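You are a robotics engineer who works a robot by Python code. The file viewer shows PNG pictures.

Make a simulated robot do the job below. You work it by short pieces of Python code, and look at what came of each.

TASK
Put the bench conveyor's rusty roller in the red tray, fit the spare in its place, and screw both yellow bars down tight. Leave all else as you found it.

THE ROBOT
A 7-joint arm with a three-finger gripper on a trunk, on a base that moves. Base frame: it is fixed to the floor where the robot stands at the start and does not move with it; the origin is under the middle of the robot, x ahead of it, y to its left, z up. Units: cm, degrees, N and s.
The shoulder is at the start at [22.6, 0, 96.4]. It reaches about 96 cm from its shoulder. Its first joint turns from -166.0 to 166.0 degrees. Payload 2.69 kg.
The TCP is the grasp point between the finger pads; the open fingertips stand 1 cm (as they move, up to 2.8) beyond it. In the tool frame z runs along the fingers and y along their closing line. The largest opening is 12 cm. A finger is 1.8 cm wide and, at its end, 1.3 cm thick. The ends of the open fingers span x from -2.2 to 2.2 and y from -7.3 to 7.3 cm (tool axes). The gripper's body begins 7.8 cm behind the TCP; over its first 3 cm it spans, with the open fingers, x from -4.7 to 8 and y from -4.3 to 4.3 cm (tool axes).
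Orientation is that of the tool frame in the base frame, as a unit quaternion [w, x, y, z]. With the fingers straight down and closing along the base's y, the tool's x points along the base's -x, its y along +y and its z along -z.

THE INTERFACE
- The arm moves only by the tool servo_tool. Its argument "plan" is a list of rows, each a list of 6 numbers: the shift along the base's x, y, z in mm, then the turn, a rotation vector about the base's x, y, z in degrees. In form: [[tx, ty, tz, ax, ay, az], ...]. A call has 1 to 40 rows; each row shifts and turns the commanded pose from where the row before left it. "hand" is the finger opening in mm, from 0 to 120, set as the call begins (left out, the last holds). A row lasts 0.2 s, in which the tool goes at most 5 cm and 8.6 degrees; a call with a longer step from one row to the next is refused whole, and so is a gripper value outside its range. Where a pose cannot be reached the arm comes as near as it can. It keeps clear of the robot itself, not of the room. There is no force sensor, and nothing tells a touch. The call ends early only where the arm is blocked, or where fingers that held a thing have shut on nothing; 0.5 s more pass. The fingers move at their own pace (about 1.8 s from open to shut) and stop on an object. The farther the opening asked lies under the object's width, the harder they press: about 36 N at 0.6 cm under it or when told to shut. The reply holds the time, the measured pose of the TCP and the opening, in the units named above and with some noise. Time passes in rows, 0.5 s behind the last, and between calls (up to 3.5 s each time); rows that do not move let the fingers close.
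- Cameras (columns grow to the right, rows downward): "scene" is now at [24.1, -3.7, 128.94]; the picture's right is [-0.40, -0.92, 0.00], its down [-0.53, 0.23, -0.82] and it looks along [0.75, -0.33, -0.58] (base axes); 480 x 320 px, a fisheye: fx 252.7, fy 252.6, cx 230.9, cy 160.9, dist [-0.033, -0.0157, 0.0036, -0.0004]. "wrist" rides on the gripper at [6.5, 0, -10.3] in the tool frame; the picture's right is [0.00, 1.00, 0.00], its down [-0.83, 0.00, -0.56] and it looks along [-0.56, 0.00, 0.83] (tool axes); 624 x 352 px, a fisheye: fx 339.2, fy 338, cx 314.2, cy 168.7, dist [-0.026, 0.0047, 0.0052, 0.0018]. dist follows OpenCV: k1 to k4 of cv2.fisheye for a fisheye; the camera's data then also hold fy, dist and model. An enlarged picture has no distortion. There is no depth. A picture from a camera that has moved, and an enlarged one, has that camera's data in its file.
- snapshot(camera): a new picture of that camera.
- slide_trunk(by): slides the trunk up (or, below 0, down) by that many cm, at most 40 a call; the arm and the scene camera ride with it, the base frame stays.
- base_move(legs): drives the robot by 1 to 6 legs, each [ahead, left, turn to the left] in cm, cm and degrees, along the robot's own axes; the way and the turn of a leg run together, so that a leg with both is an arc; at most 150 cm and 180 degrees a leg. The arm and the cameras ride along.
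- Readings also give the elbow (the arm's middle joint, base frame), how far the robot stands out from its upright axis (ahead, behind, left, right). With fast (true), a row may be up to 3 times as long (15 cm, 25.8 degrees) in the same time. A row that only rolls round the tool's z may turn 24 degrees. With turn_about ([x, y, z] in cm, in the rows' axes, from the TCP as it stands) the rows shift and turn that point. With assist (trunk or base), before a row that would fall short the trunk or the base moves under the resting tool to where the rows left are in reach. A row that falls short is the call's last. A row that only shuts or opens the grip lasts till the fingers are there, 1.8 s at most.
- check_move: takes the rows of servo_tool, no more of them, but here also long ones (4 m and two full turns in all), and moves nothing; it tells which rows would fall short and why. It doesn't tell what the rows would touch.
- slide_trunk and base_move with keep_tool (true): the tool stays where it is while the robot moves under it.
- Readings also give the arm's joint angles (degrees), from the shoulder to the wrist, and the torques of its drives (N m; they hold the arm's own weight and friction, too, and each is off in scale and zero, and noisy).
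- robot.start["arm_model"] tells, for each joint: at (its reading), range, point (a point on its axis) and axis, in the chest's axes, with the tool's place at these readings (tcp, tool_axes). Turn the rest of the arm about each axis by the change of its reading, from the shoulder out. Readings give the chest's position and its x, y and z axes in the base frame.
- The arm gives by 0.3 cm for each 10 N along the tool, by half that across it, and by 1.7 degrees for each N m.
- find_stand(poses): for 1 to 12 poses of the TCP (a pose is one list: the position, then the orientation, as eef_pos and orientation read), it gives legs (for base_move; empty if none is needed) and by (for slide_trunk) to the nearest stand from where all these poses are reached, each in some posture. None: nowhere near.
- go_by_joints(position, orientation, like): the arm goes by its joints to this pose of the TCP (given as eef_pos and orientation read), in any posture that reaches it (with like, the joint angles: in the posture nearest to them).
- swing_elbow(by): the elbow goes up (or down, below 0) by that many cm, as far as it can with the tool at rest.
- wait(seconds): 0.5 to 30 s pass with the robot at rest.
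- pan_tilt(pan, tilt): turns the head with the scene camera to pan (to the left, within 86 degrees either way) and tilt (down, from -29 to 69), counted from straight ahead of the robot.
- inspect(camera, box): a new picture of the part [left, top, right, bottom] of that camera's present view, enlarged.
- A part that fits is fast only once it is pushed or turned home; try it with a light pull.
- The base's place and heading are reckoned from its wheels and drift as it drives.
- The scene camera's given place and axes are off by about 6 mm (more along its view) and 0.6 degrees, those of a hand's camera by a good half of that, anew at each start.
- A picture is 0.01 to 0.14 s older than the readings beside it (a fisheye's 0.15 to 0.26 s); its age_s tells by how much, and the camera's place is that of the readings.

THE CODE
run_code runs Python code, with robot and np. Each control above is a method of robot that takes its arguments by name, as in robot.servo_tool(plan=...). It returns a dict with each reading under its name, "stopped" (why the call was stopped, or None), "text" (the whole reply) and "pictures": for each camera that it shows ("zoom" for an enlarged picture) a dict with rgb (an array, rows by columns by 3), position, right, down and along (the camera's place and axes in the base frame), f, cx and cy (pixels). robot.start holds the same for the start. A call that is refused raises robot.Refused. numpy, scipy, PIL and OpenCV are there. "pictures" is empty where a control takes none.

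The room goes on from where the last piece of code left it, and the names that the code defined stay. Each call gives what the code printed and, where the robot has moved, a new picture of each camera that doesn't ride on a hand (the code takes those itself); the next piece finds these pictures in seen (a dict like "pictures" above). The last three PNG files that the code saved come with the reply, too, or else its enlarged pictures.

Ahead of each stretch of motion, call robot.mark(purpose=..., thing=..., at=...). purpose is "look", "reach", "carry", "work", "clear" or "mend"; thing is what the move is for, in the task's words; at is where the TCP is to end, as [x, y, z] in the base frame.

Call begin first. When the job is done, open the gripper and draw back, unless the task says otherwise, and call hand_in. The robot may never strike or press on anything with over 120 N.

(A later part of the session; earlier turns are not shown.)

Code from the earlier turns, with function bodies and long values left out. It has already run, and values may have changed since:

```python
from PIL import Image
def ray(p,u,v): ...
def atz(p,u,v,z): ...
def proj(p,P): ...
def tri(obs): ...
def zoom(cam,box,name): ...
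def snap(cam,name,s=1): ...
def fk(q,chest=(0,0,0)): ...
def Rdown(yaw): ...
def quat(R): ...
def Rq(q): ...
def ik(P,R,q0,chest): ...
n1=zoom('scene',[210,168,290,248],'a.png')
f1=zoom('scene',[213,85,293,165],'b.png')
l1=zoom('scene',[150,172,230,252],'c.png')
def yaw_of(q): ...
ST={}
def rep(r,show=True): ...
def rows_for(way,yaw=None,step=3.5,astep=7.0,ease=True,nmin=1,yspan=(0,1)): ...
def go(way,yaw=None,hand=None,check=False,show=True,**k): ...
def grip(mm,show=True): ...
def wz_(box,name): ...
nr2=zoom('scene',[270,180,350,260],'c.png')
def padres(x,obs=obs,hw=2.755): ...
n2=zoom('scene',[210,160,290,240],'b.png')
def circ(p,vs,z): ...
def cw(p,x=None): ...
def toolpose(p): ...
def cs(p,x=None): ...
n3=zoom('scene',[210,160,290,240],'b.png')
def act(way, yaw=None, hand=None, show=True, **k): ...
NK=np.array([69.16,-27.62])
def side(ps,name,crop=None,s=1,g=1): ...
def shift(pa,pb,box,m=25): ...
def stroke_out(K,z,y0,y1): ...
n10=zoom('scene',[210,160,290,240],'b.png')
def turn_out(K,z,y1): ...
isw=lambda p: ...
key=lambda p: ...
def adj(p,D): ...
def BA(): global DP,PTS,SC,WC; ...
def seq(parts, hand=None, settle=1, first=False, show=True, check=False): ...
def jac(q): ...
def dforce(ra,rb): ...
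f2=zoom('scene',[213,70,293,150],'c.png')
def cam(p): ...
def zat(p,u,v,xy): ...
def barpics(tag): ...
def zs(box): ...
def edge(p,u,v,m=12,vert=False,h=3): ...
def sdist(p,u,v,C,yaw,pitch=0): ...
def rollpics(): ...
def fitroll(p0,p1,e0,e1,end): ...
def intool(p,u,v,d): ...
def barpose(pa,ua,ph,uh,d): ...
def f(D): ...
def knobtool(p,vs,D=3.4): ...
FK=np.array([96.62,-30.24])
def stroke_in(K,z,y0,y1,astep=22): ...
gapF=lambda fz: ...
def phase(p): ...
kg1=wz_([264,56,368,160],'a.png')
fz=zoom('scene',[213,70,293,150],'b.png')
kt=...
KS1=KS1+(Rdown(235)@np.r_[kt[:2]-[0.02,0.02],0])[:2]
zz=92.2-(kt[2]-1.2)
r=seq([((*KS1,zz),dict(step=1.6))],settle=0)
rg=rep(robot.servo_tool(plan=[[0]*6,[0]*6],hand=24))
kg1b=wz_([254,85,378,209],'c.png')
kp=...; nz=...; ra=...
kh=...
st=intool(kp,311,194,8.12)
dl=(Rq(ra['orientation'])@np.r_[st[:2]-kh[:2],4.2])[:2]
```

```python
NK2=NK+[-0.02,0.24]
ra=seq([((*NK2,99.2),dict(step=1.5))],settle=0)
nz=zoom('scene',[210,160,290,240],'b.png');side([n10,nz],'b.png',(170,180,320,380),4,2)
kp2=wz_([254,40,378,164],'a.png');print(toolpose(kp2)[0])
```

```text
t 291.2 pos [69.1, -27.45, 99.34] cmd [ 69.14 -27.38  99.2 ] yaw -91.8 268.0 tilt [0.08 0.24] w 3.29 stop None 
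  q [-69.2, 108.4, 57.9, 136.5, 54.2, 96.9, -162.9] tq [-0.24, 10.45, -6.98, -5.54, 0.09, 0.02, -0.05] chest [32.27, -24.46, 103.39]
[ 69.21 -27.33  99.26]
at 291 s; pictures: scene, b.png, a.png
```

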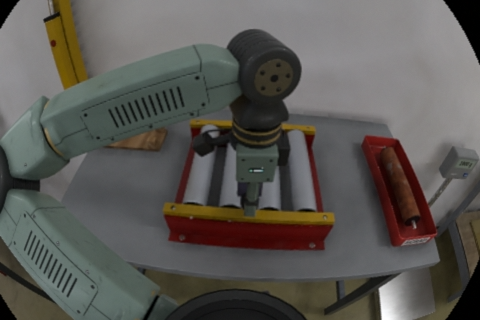

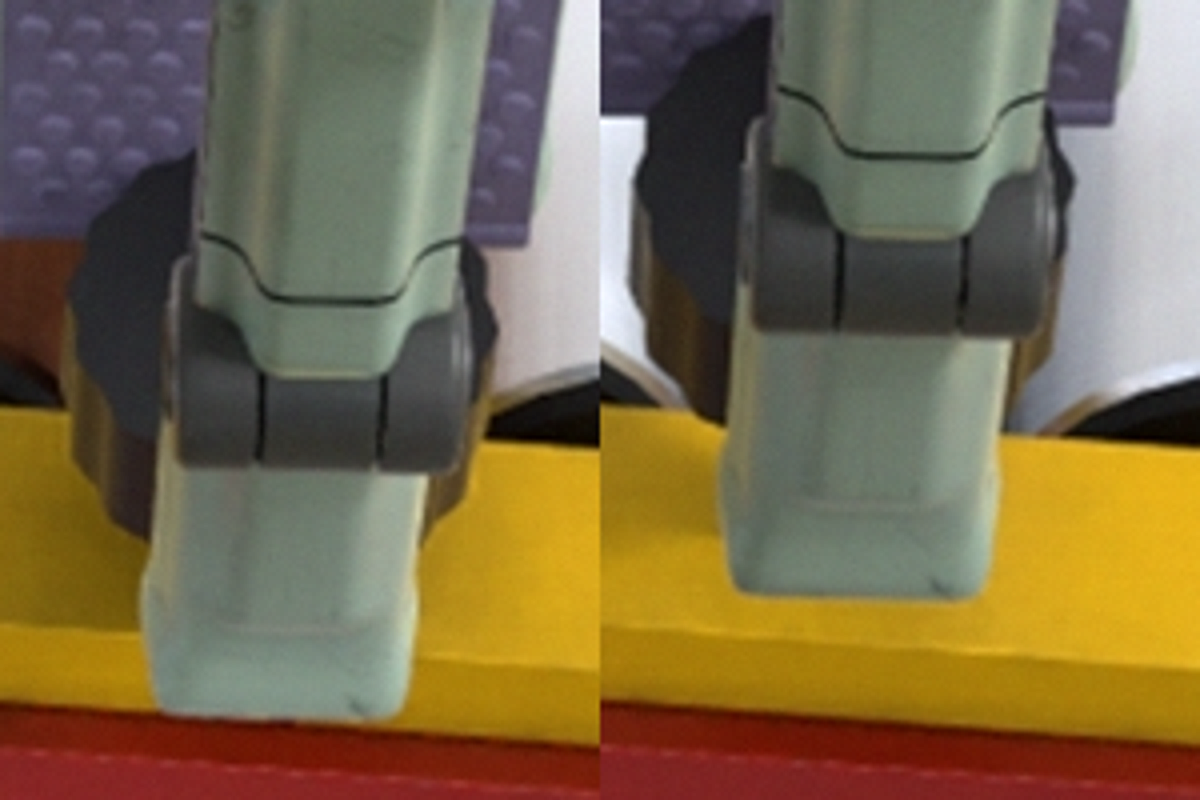

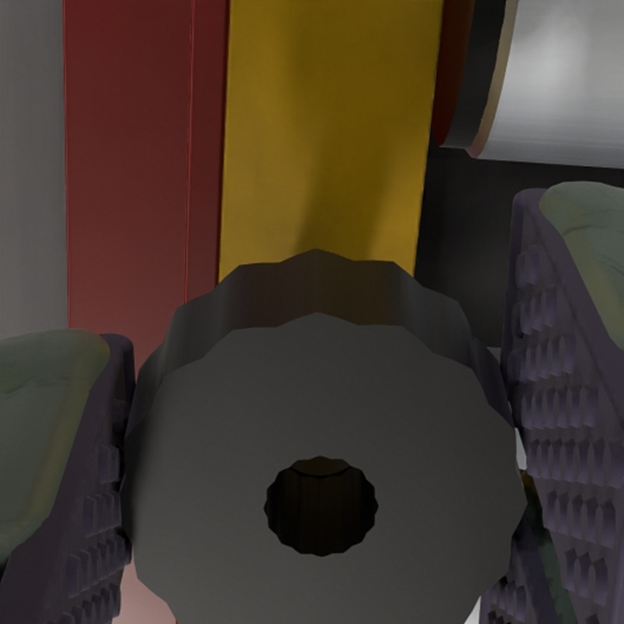

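```python
print('now',atz(cs(nz),170+255/4,180+185/4,99.3-1.15),'ref on stud',atz(cs(n10),170+282.5/4,180+316/4,96.38))
print('scene drift',shift(n10,nz,(330,340,400,400)),shift(n10,nz,(70,330,140,380)))
A=intool(kp2,223,200,6.1);B=intool(kp2,423,200,6.1);A2=intool(kp2,230,10,6.1);B2=intool(kp2,442,10,6.1);M=(A+B)/2;M2=(A2+B2)/2
print(M,M2,'bar line at x=0',M[1]+(M2[1]-M[1])*(0-M[0])/(M2[0]-M[0]),np.linalg.norm(A-B))
```

```text
now [ 69.11 -27.34  98.15] ref on stud [ 69.17 -27.66  96.38]
scene drift [ 0.04 -0.09  0.99] [-17.21  -2.05   0.99]
[0.91 0.06 6.1 ] [2.81 0.17 6.1 ] bar line at x=0 0.015430694496084092 2.0980219080090867
at 291 s; pictures: none, as the robot has not moved
```

```python
NK2=NK2+[0.03,-0.28]
ra=seq([((*NK2,98.95),dict(step=1.5))],settle=1)
nz=zoom('scene',[210,160,290,240],'b.png');side([n10,nz],'b.png',(170,180,320,380),4,2)
kp2=wz_([254,40,378,164],'a.png');print(toolpose(kp2)[0])
```

```text
t 291.8 pos [69.07, -27.63, 99.08] cmd [ 69.17 -27.66  98.95] yaw -91.8 268.0 tilt [0.01 0.32] w 3.29 stop None 
  q [-68.8, 108.5, 58.5, 136.8, 54.5, 96.5, -163.3] tq [0.31, 11.27, -7.06, -5.46, 0.07, 0.03, -0.06] chest [32.28, -24.47, 103.39]
[ 69.2  -27.58  98.98]
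at 292 s; pictures: scene, b.png, a.png
```

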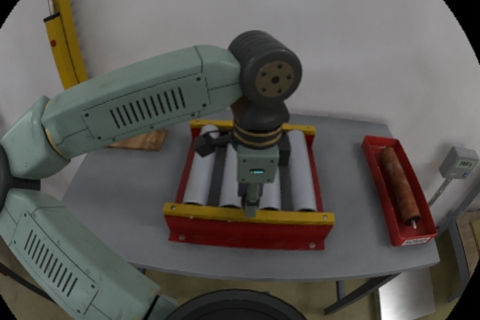

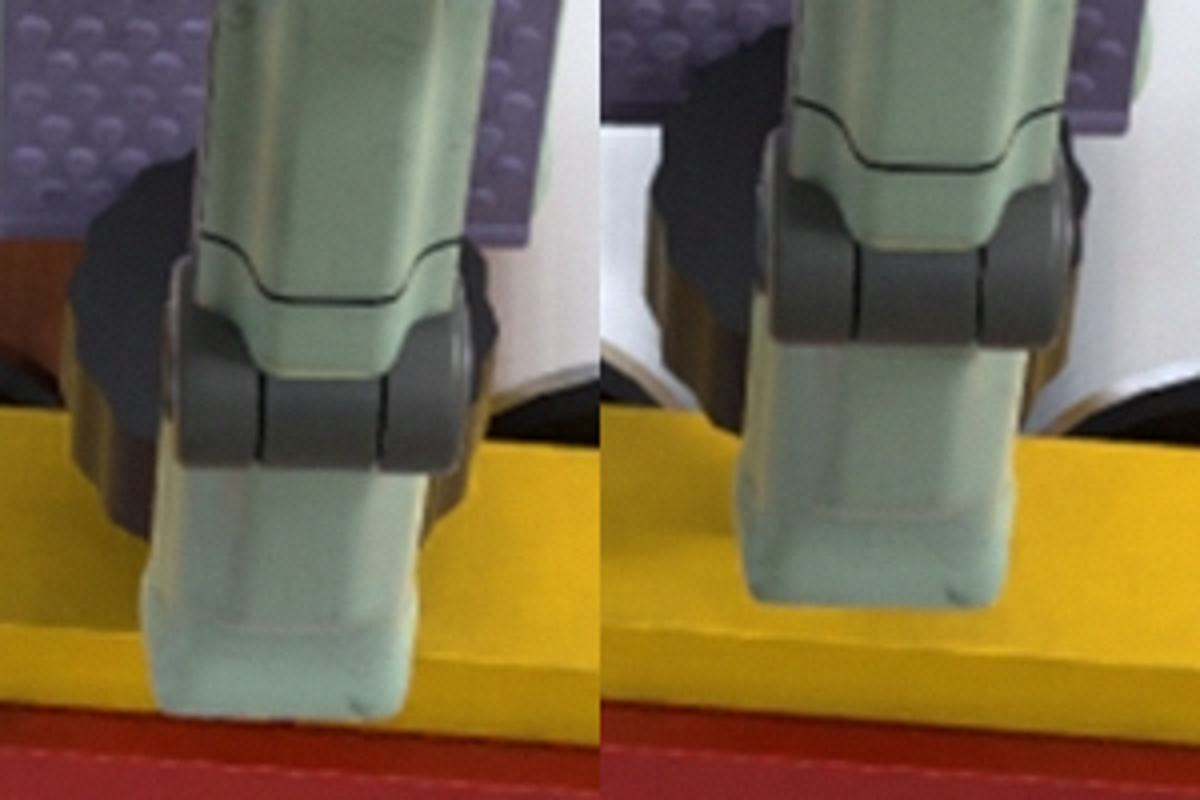

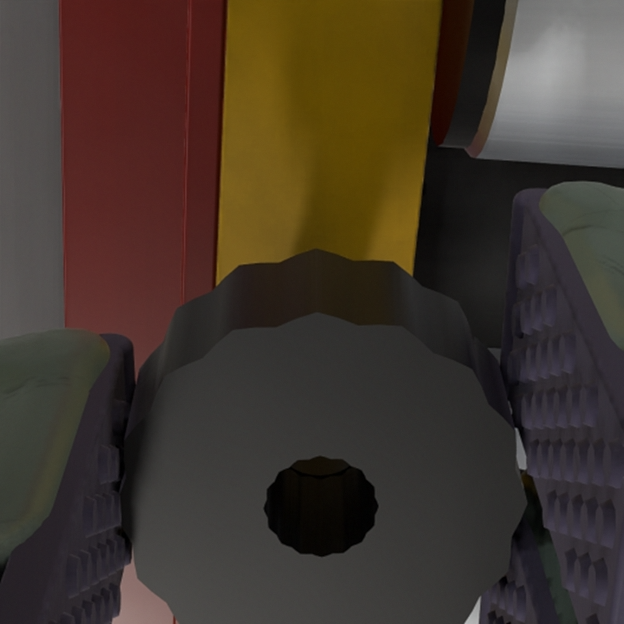

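```python
NK2=NK2+[0,-0.13]
r=seq([((*NK2,98.85),dict(step=0.35,ease=False)),((*NK2,98.0),dict(step=0.3,ease=False))],settle=0);print(dforce(ra,r))
if r['eef_pos'][2]<98.3:
    NK2=NK2+[0,0.08]
    r=seq([((*NK2,97.33),dict(step=0.35,ease=False))],settle=0);print(dforce(ra,r))
nz=zoom('scene',[210,160,290,240],'b.png');side([n10,nz],'b.png',(170,180,320,380),4,2)
kp3=wz_([254,85,378,209],'a.png');print(toolpose(kp3)[0])
```

```text
t 292.8 pos [69.09, -27.67, 98.05] cmd [ 69.17 -27.79  98.  ] yaw -91.8 268.0 tilt [0.01 0.32] w 3.29 stop None 
  q [-68.2, 107.6, 59.7, 137.6, 55.8, 96.1, -164.0] tq [0.57, 10.37, -7.3, -6.17, 0.41, -0.35, 0.01] chest [32.27, -24.45, 103.4]
[ 1.88 -1.31 -0.16]
t 293.3 pos [69.02, -27.73, 97.74] cmd [ 69.17 -27.71  97.33] yaw -91.8 268.0 tilt [0.08 0.24] w 3.29 stop None 
  q [-68.3, 107.4, 60.3, 138.1, 56.4, 95.7, -164.1] tq [0.44, 10.21, -5.44, -4.26, 0.28, -0.63, 0.0] chest [32.24, -24.44, 103.43]
[ 1.54 -2.3  -8.28]
[ 69.18 -27.69  97.66]
at 293 s; pictures: scene, b.png, a.png
```

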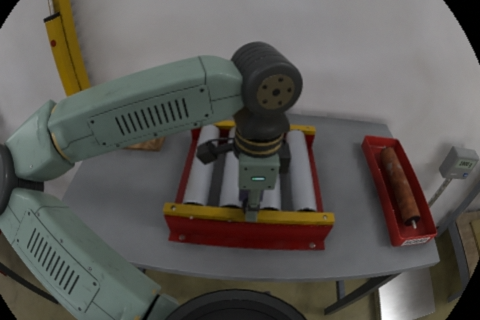

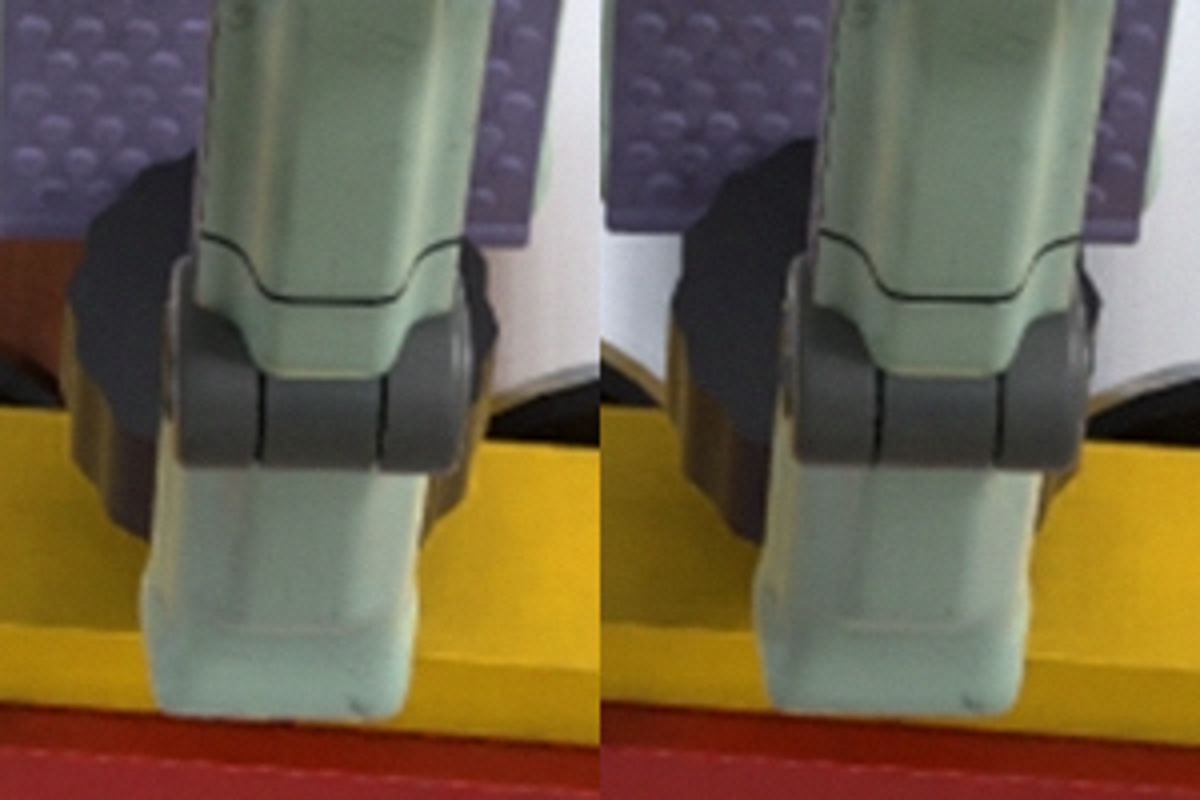

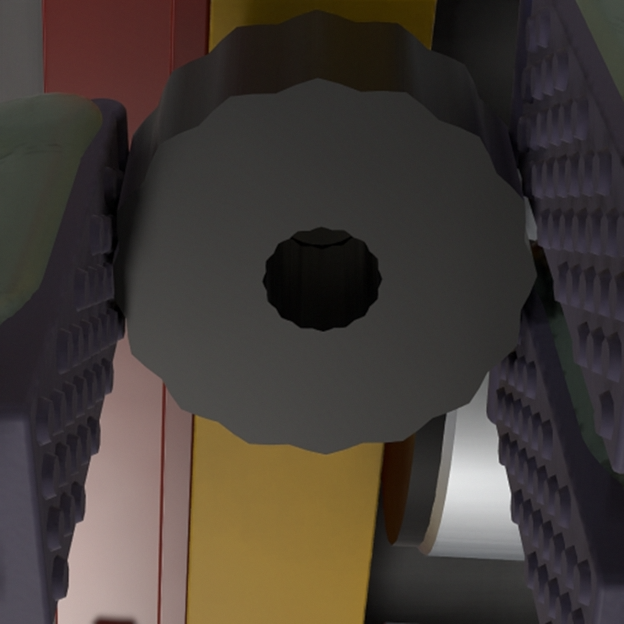

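```python
robot.mark(purpose='work',thing='knob of the near yellow bar',at=[69.15,-27.63,97.05])
NK=np.array([69.15,-27.63])
ra=seq([((*NK,97.28),dict(yaw=-55,astep=20))],settle=0)
r=seq([((*NK,97.85),{})],settle=1);print(dforce(ra,r))
gapN=lambda nz:-(shift(n2,nz,(215,240,258,290))[1]-shift(n2,nz,(335,350,400,400))[1])/17.8
nz=zoom('scene',[210,160,290,240],'b.png');side([n3,nz],'b.png',(170,180,320,380),4,2);print(gapN(nz))
```

```text
t 297.9 pos [69.15, -27.81, 97.57] cmd [ 69.15 -27.63  97.28] yaw -54.7 -55.0 tilt [0.05 0.1 ] w 3.29 stop None 
  q [-62.9, 98.2, 57.6, 138.2, 59.5, 104.4, 153.2] tq [0.47, 11.05, -6.02, -3.6, 0.15, -0.1, 0.0] chest [32.26, -24.45, 103.44]
t 298.3 pos [69.15, -27.81, 97.57] cmd [ 69.15 -27.63  97.85] yaw -54.8 -55.0 tilt [-0.1   0.05] w 3.29 stop None 
  q [-62.9, 98.2, 57.4, 138.2, 59.4, 104.5, 153.2] tq [-0.07, 12.41, -10.57, -6.85, 0.01, 0.08, 0.03] chest [32.32, -24.46, 103.39]
[-0.56  0.8  18.61]
0.41528766074877105
at 298 s; pictures: scene, b.png
```

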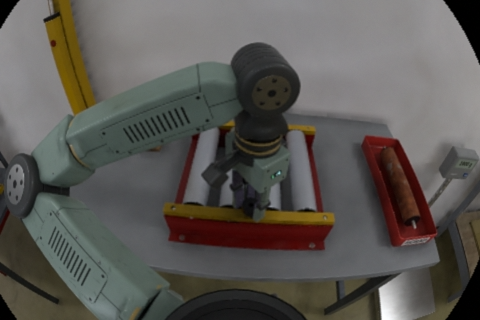

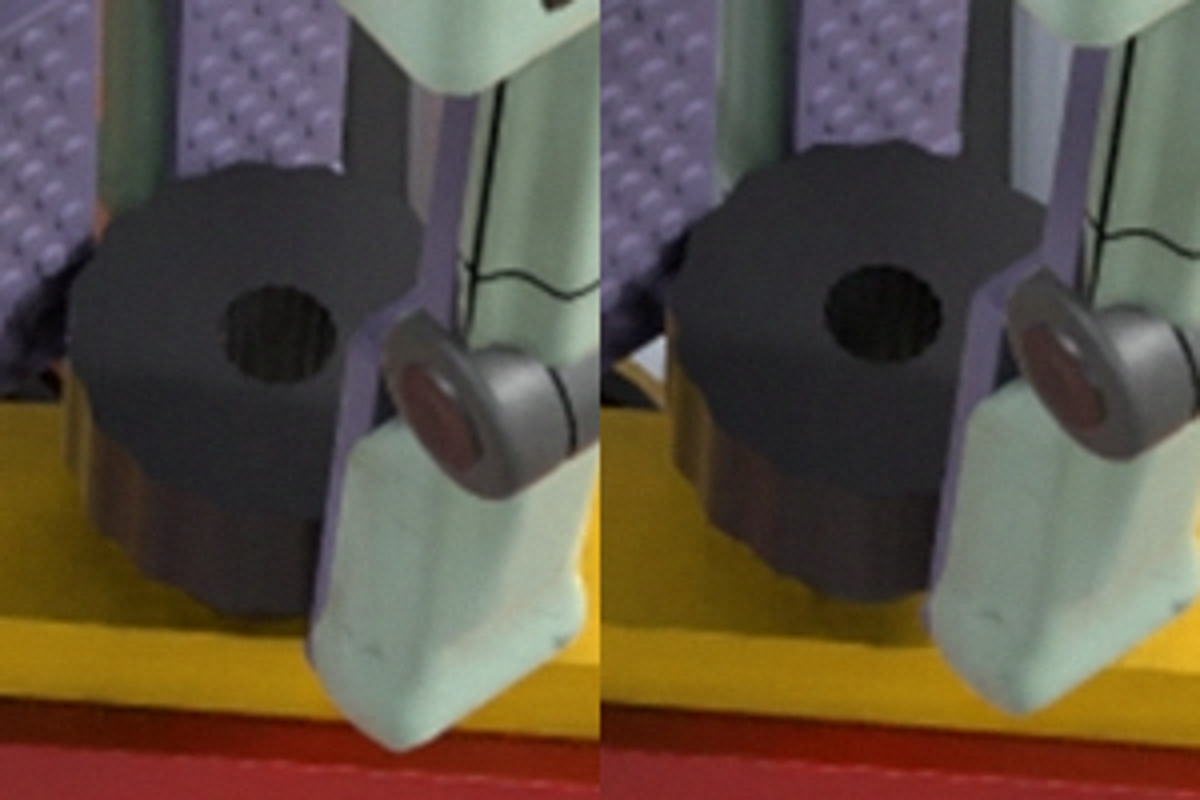

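```python
z=97.44
for i in range(3):
    r=stroke_in(NK,z,268,-55);z-=0.112
    nz=zoom('scene',[210,160,290,240],'b.png');print('gap',gapN(nz))
    if r['stopped'] or abs(r['joint torques'][6])>0.3: break
side([n3,nz],'b.png',(170,180,320,380),4,2)
```

```text
t 308.1 pos [69.16, -27.76, 97.42] cmd [ 69.15 -27.63  97.33] yaw -54.8 -55.0 tilt [-0.21 -0.15] w 3.32 stop None 
  q [-64.4, 100.4, 58.7, 138.2, 58.9, 101.9, 154.8] tq [-0.08, 12.18, -7.16, -5.26, 0.1, 0.11, -0.07] chest [32.27, -24.46, 103.44]
gap 0.29451434531908355
t 317.9 pos [69.12, -27.79, 97.34] cmd [ 69.15 -27.63  97.22] yaw -54.8 -55.0 tilt [ 0.2  -0.11] w 3.32 stop None 
  q [-64.3, 100.0, 58.6, 138.5, 59.4, 102.0, 154.6] tq [-0.22, 11.72, -6.94, -5.28, 0.12, 0.23, 0.0] chest [32.34, -24.38, 103.46]
gap 0.17632045102923102
t 327.6 pos [69.19, -27.74, 97.22] cmd [ 69.15 -27.63  97.1 ] yaw -54.9 -55.0 tilt [ 0.26 -0.  ] w 3.3 stop None 
  q [-63.7, 98.7, 58.4, 138.7, 60.0, 103.1, 154.0] tq [0.05, 11.58, -6.76, -4.58, 0.19, 0.33, 0.0] chest [32.34, -24.39, 103.51]
gap 0.05804940555872542
at 328 s; pictures: scene, b.png
```

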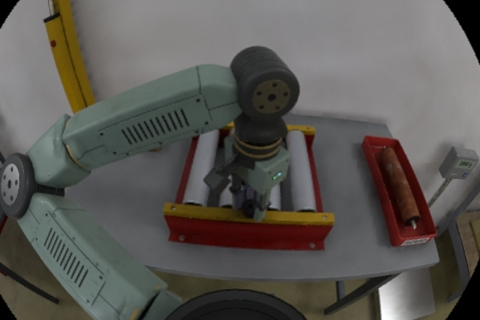

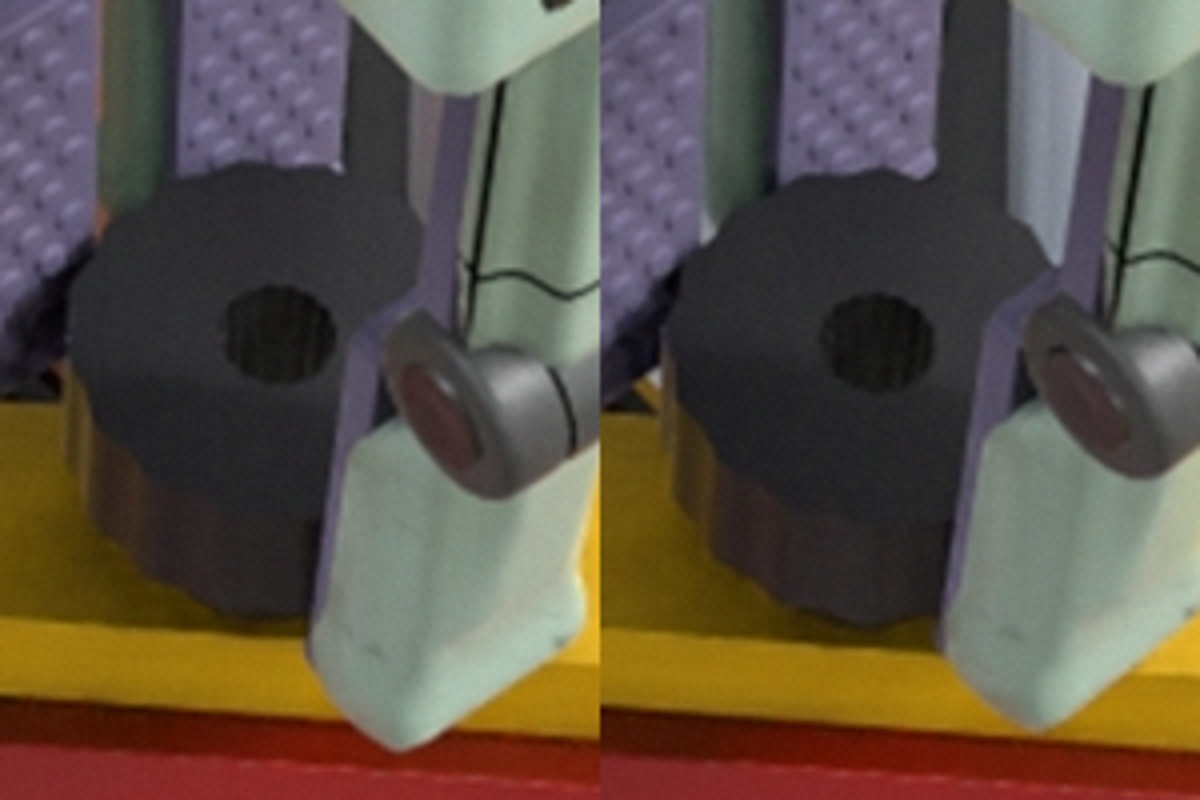

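```python
r=stroke_in(NK,97.0,230,80)
log=[wz_([254,85,378,209],'a.png')]
for i in range(5):
    r=seq([((*NK,ST['P'][2]),dict(yaw=ST['yaw']-13,astep=6.5,ease=False))],settle=0,show=False)
    log.append(wz_([254,85,378,209],'a.png'));y=yaw_of(r['orientation'])
    print(ST['yaw'],round(y,1),r['joint torques'],r['grip_width'])
    if r['stopped'] or abs(r['joint torques'][6])>1.1: break
def grid(ps,name,n=3,s=0.7,g=1.6):
    ims=[p['rgb'] for p in ps];ims+=[np.zeros_like(ims[0])]*(-len(ims)%n)
    im=Image.fromarray(np.vstack([np.hstack(ims[i:i+n]) for i in range(0,len(ims),n)]))
    im.resize((int(im.width*s),int(im.height*s)),Image.BICUBIC).point(lambda v:min(255,int(v*g))).save(name)
grid(log,'a.png')
```

```text
t 334.8 pos [69.11, -27.66, 97.14] cmd [ 69.15 -27.63  96.95] yaw 80.5 80.0 tilt [0.25 0.06] w 3.28 stop None 
  q [-65.9, 102.4, 59.7, 138.8, 59.0, 99.4, 20.8] tq [1.15, 10.74, -7.12, -4.34, 0.06, -0.56, 0.07] chest [32.35, -24.36, 103.43]
67.0 67.6 [1.47, 10.52, -7.0, -4.4, 0.08, -0.76, 0.24] 3.28
54.0 54.9 [0.49, 11.24, -7.99, -4.74, 0.08, -0.21, 0.45] 3.28
41.0 41.7 [0.54, 10.97, -7.23, -6.21, 0.73, 0.29, 0.46] 3.28
28.0 29.1 [0.74, 11.17, -7.8, -5.99, 0.93, -0.04, 0.69] 3.28
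15.0 15.4 [1.35, 11.09, -7.59, -5.62, 0.5, -0.6, 0.44] 3.28
at 339 s; pictures: scene, a.png
```

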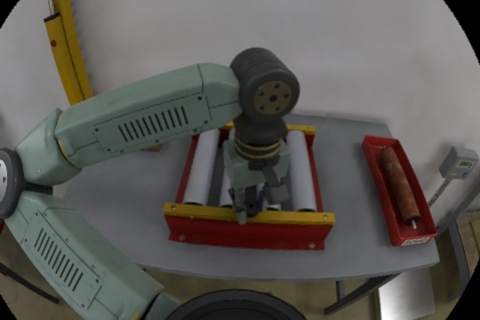

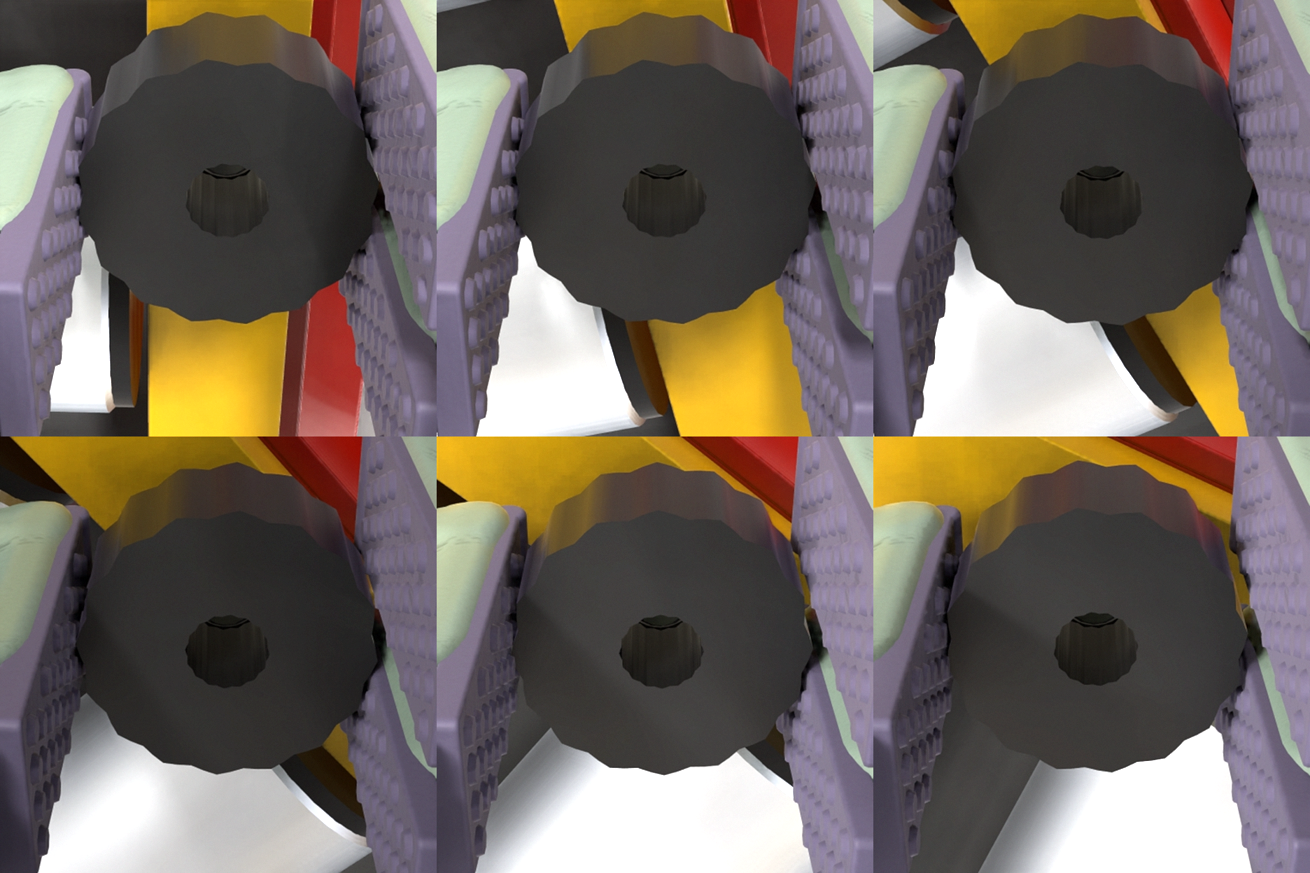

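```python
for i in range(2):
    r=seq([((*NK,ST['P'][2]),dict(yaw=ST['yaw']-13,astep=6.5,ease=False))],settle=0,show=False)
    log.append(wz_([254,85,378,209],'a.png'));y=yaw_of(r['orientation'])
    print(ST['yaw'],round(y,1),r['joint torques'],r['grip_width'])
    if r['stopped'] or abs(r['joint torques'][6])>1.1: break
grid(log[-3:],'a.png')
```

```text
2.0 2.9 [0.5, 11.02, -7.9, -5.14, 0.4, 0.07, 0.44] 3.28
-11.0 -9.9 [1.22, 11.24, -8.01, -5.6, 0.82, -0.75, 0.68] 3.32
at 340 s; pictures: scene, a.png
```

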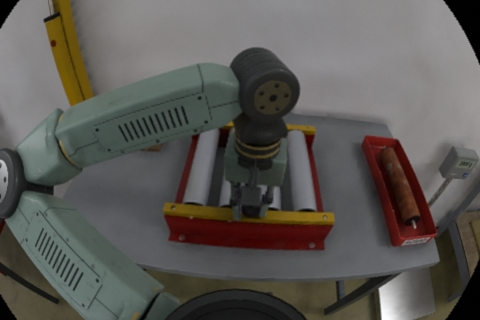

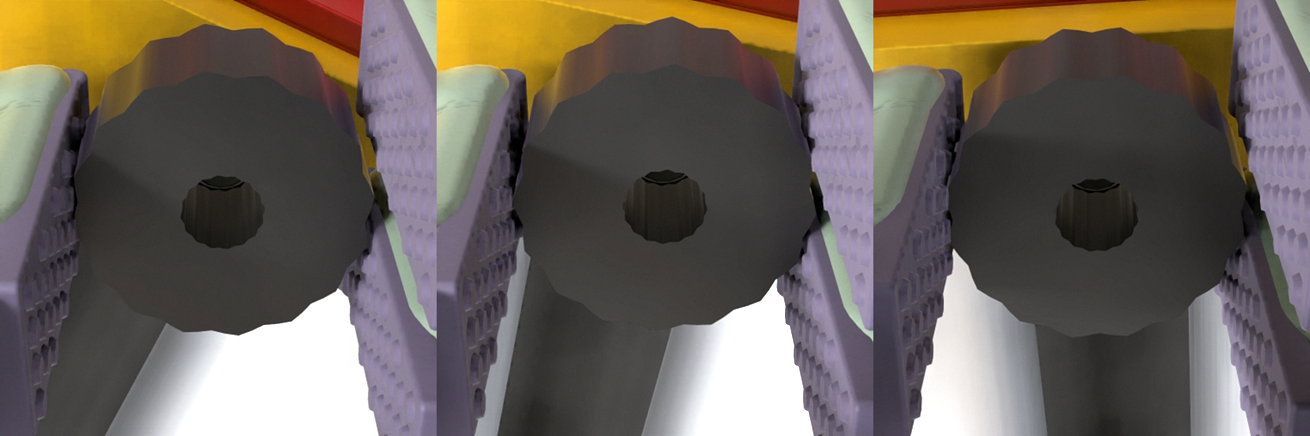

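```python
robot.mark(purpose='clear',thing='knob of the near yellow bar',at=[66,-36,111])
r=seq([((*NK,100.5),dict(step=2,ease=False))],hand=55,first=True,settle=0)
r=seq([([(68.7,-29,106),(66,-36,111)],dict(step=3))],hand=120,settle=1)
snap('scene','s.png',2)
za=zoom('scene',[150,85,350,285],'a.png')
wa=snap('wrist','w.png',2)
```

```text
t 341.9 pos [69.12, -27.75, 100.65] cmd [ 69.15 -27.63 100.5 ] yaw -10.9 -11.0 tilt [0.01 0.11] w 5.47 stop None 
  q [-66.2, 106.0, 55.6, 135.1, 53.8, 100.9, 113.5] tq [-0.17, 10.78, -7.21, -5.38, 0.07, 0.01, 0.03] chest [32.38, -24.17, 103.48]
t 343.6 pos [65.97, -36.05, 111.01] cmd [ 66. -36. 111.] yaw -10.8 -11.0 tilt [ 0.23 -0.02] w 11.94 stop None 
  q [-52.5, 119.5, 46.4, 122.6, 40.6, 103.9, 102.4] tq [-0.55, 9.14, -6.56, -6.62, -0.05, 0.0, 0.04] chest [32.38, -24.16, 103.47]
at 344 s; pictures: scene, s.png, a.png, w.png
```

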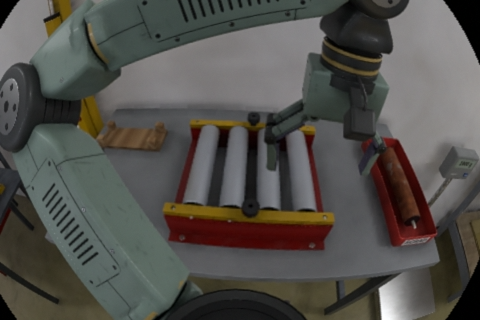

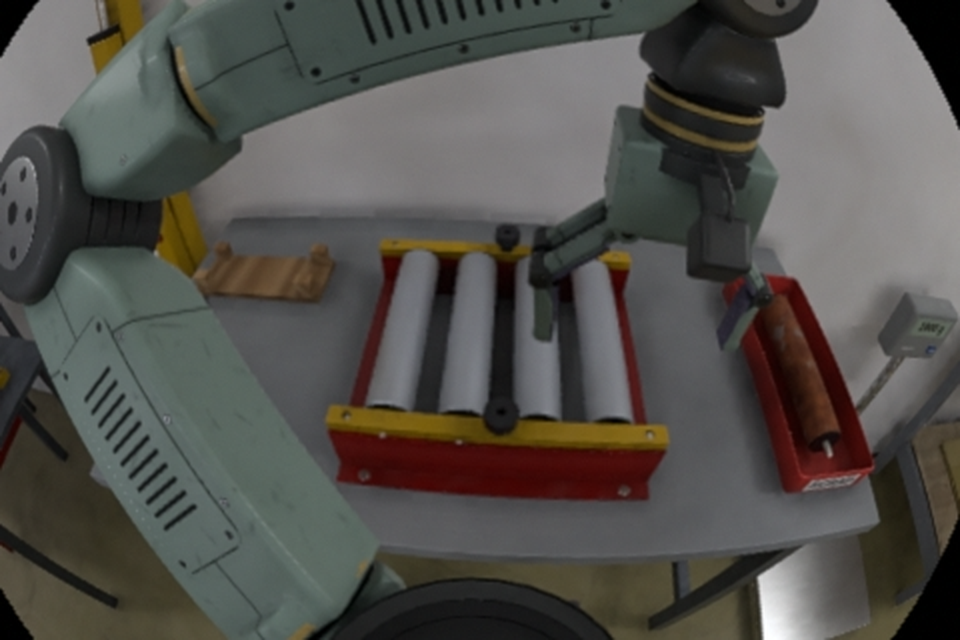

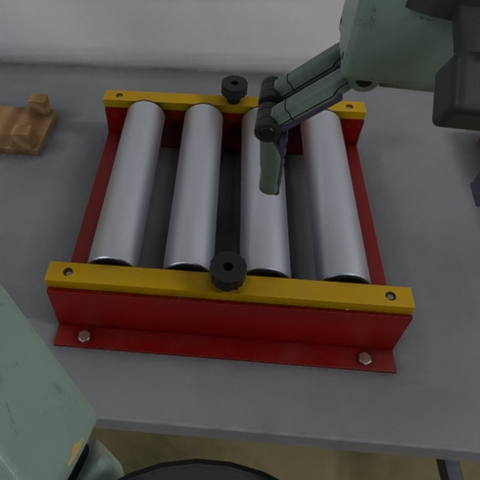

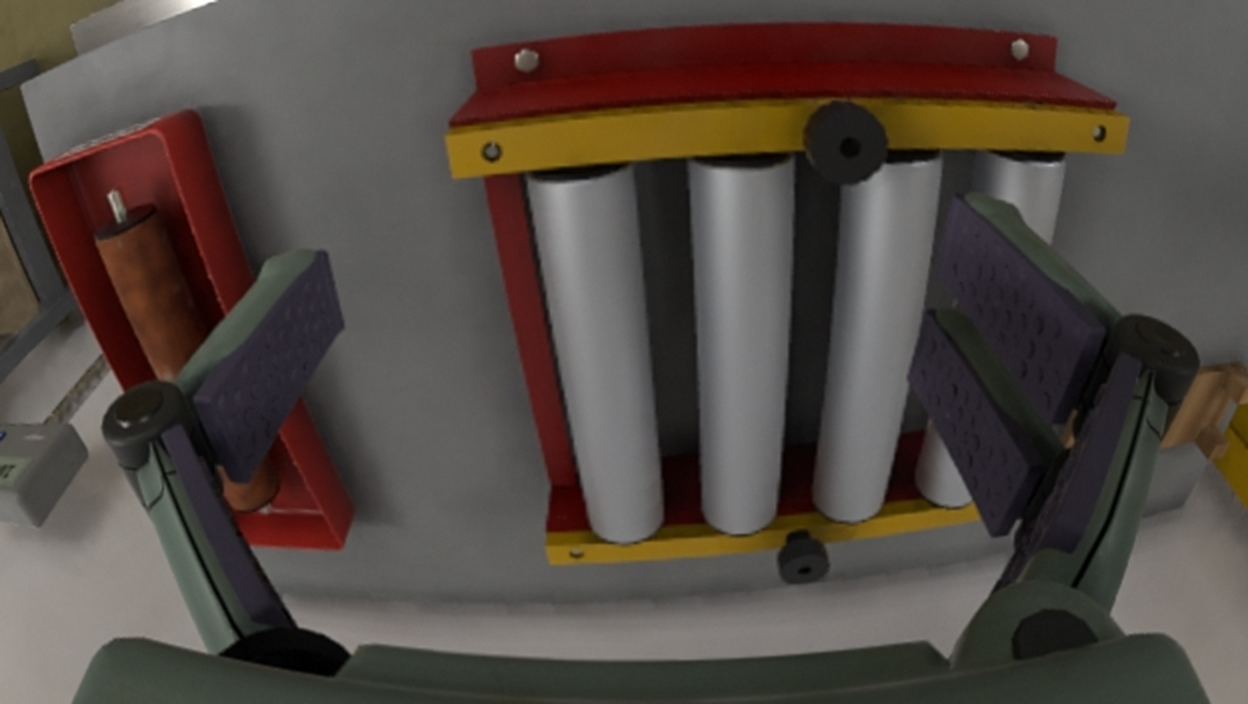

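```python
e=[zs([210,168,290,248]),zs([150,172,230,252]),zs([270,180,350,260]),zs([213,85,293,165])]
grid([n1,l1,nr2,f1]+e,'a.png',n=4,s=0.8,g=1.4)
zoom('scene',[330,115,470,255],'b.png');zoom('wrist',[260,130,480,350],'c.png');
```

```text
at 344 s; pictures: a.png, b.png, c.png
```

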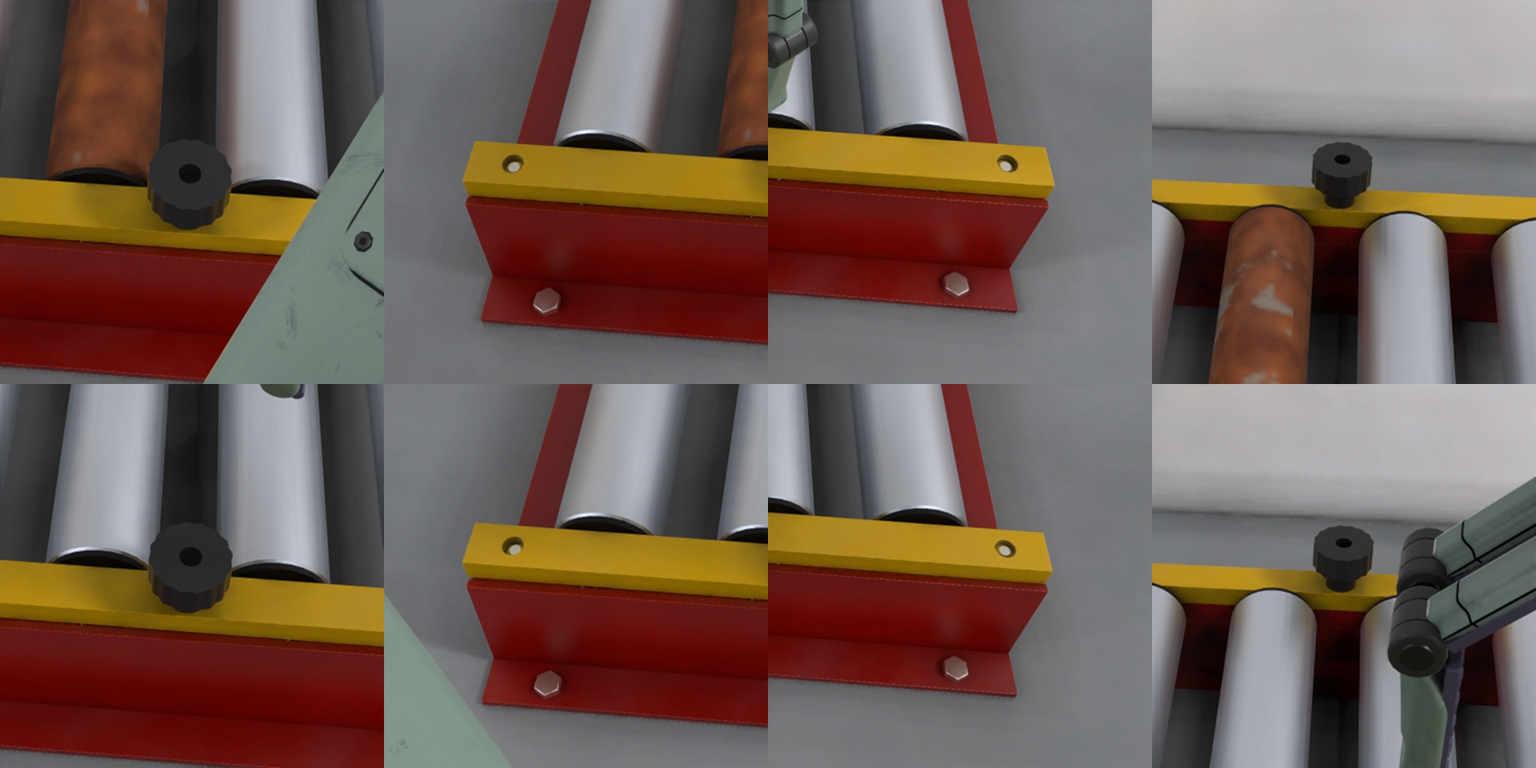

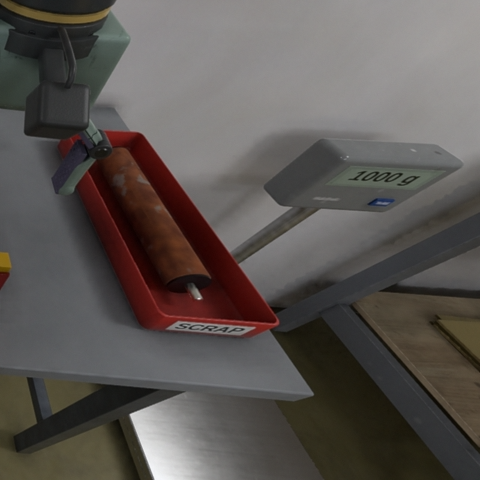

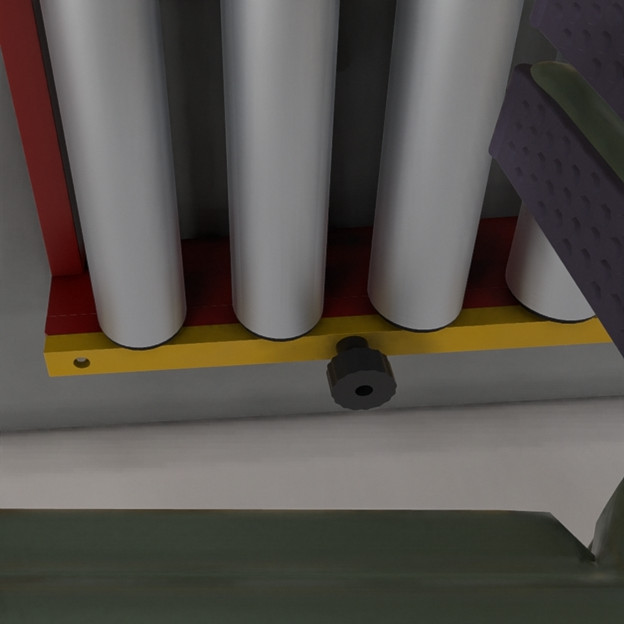

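Request:
hand_in()

```text
Handed in.
```

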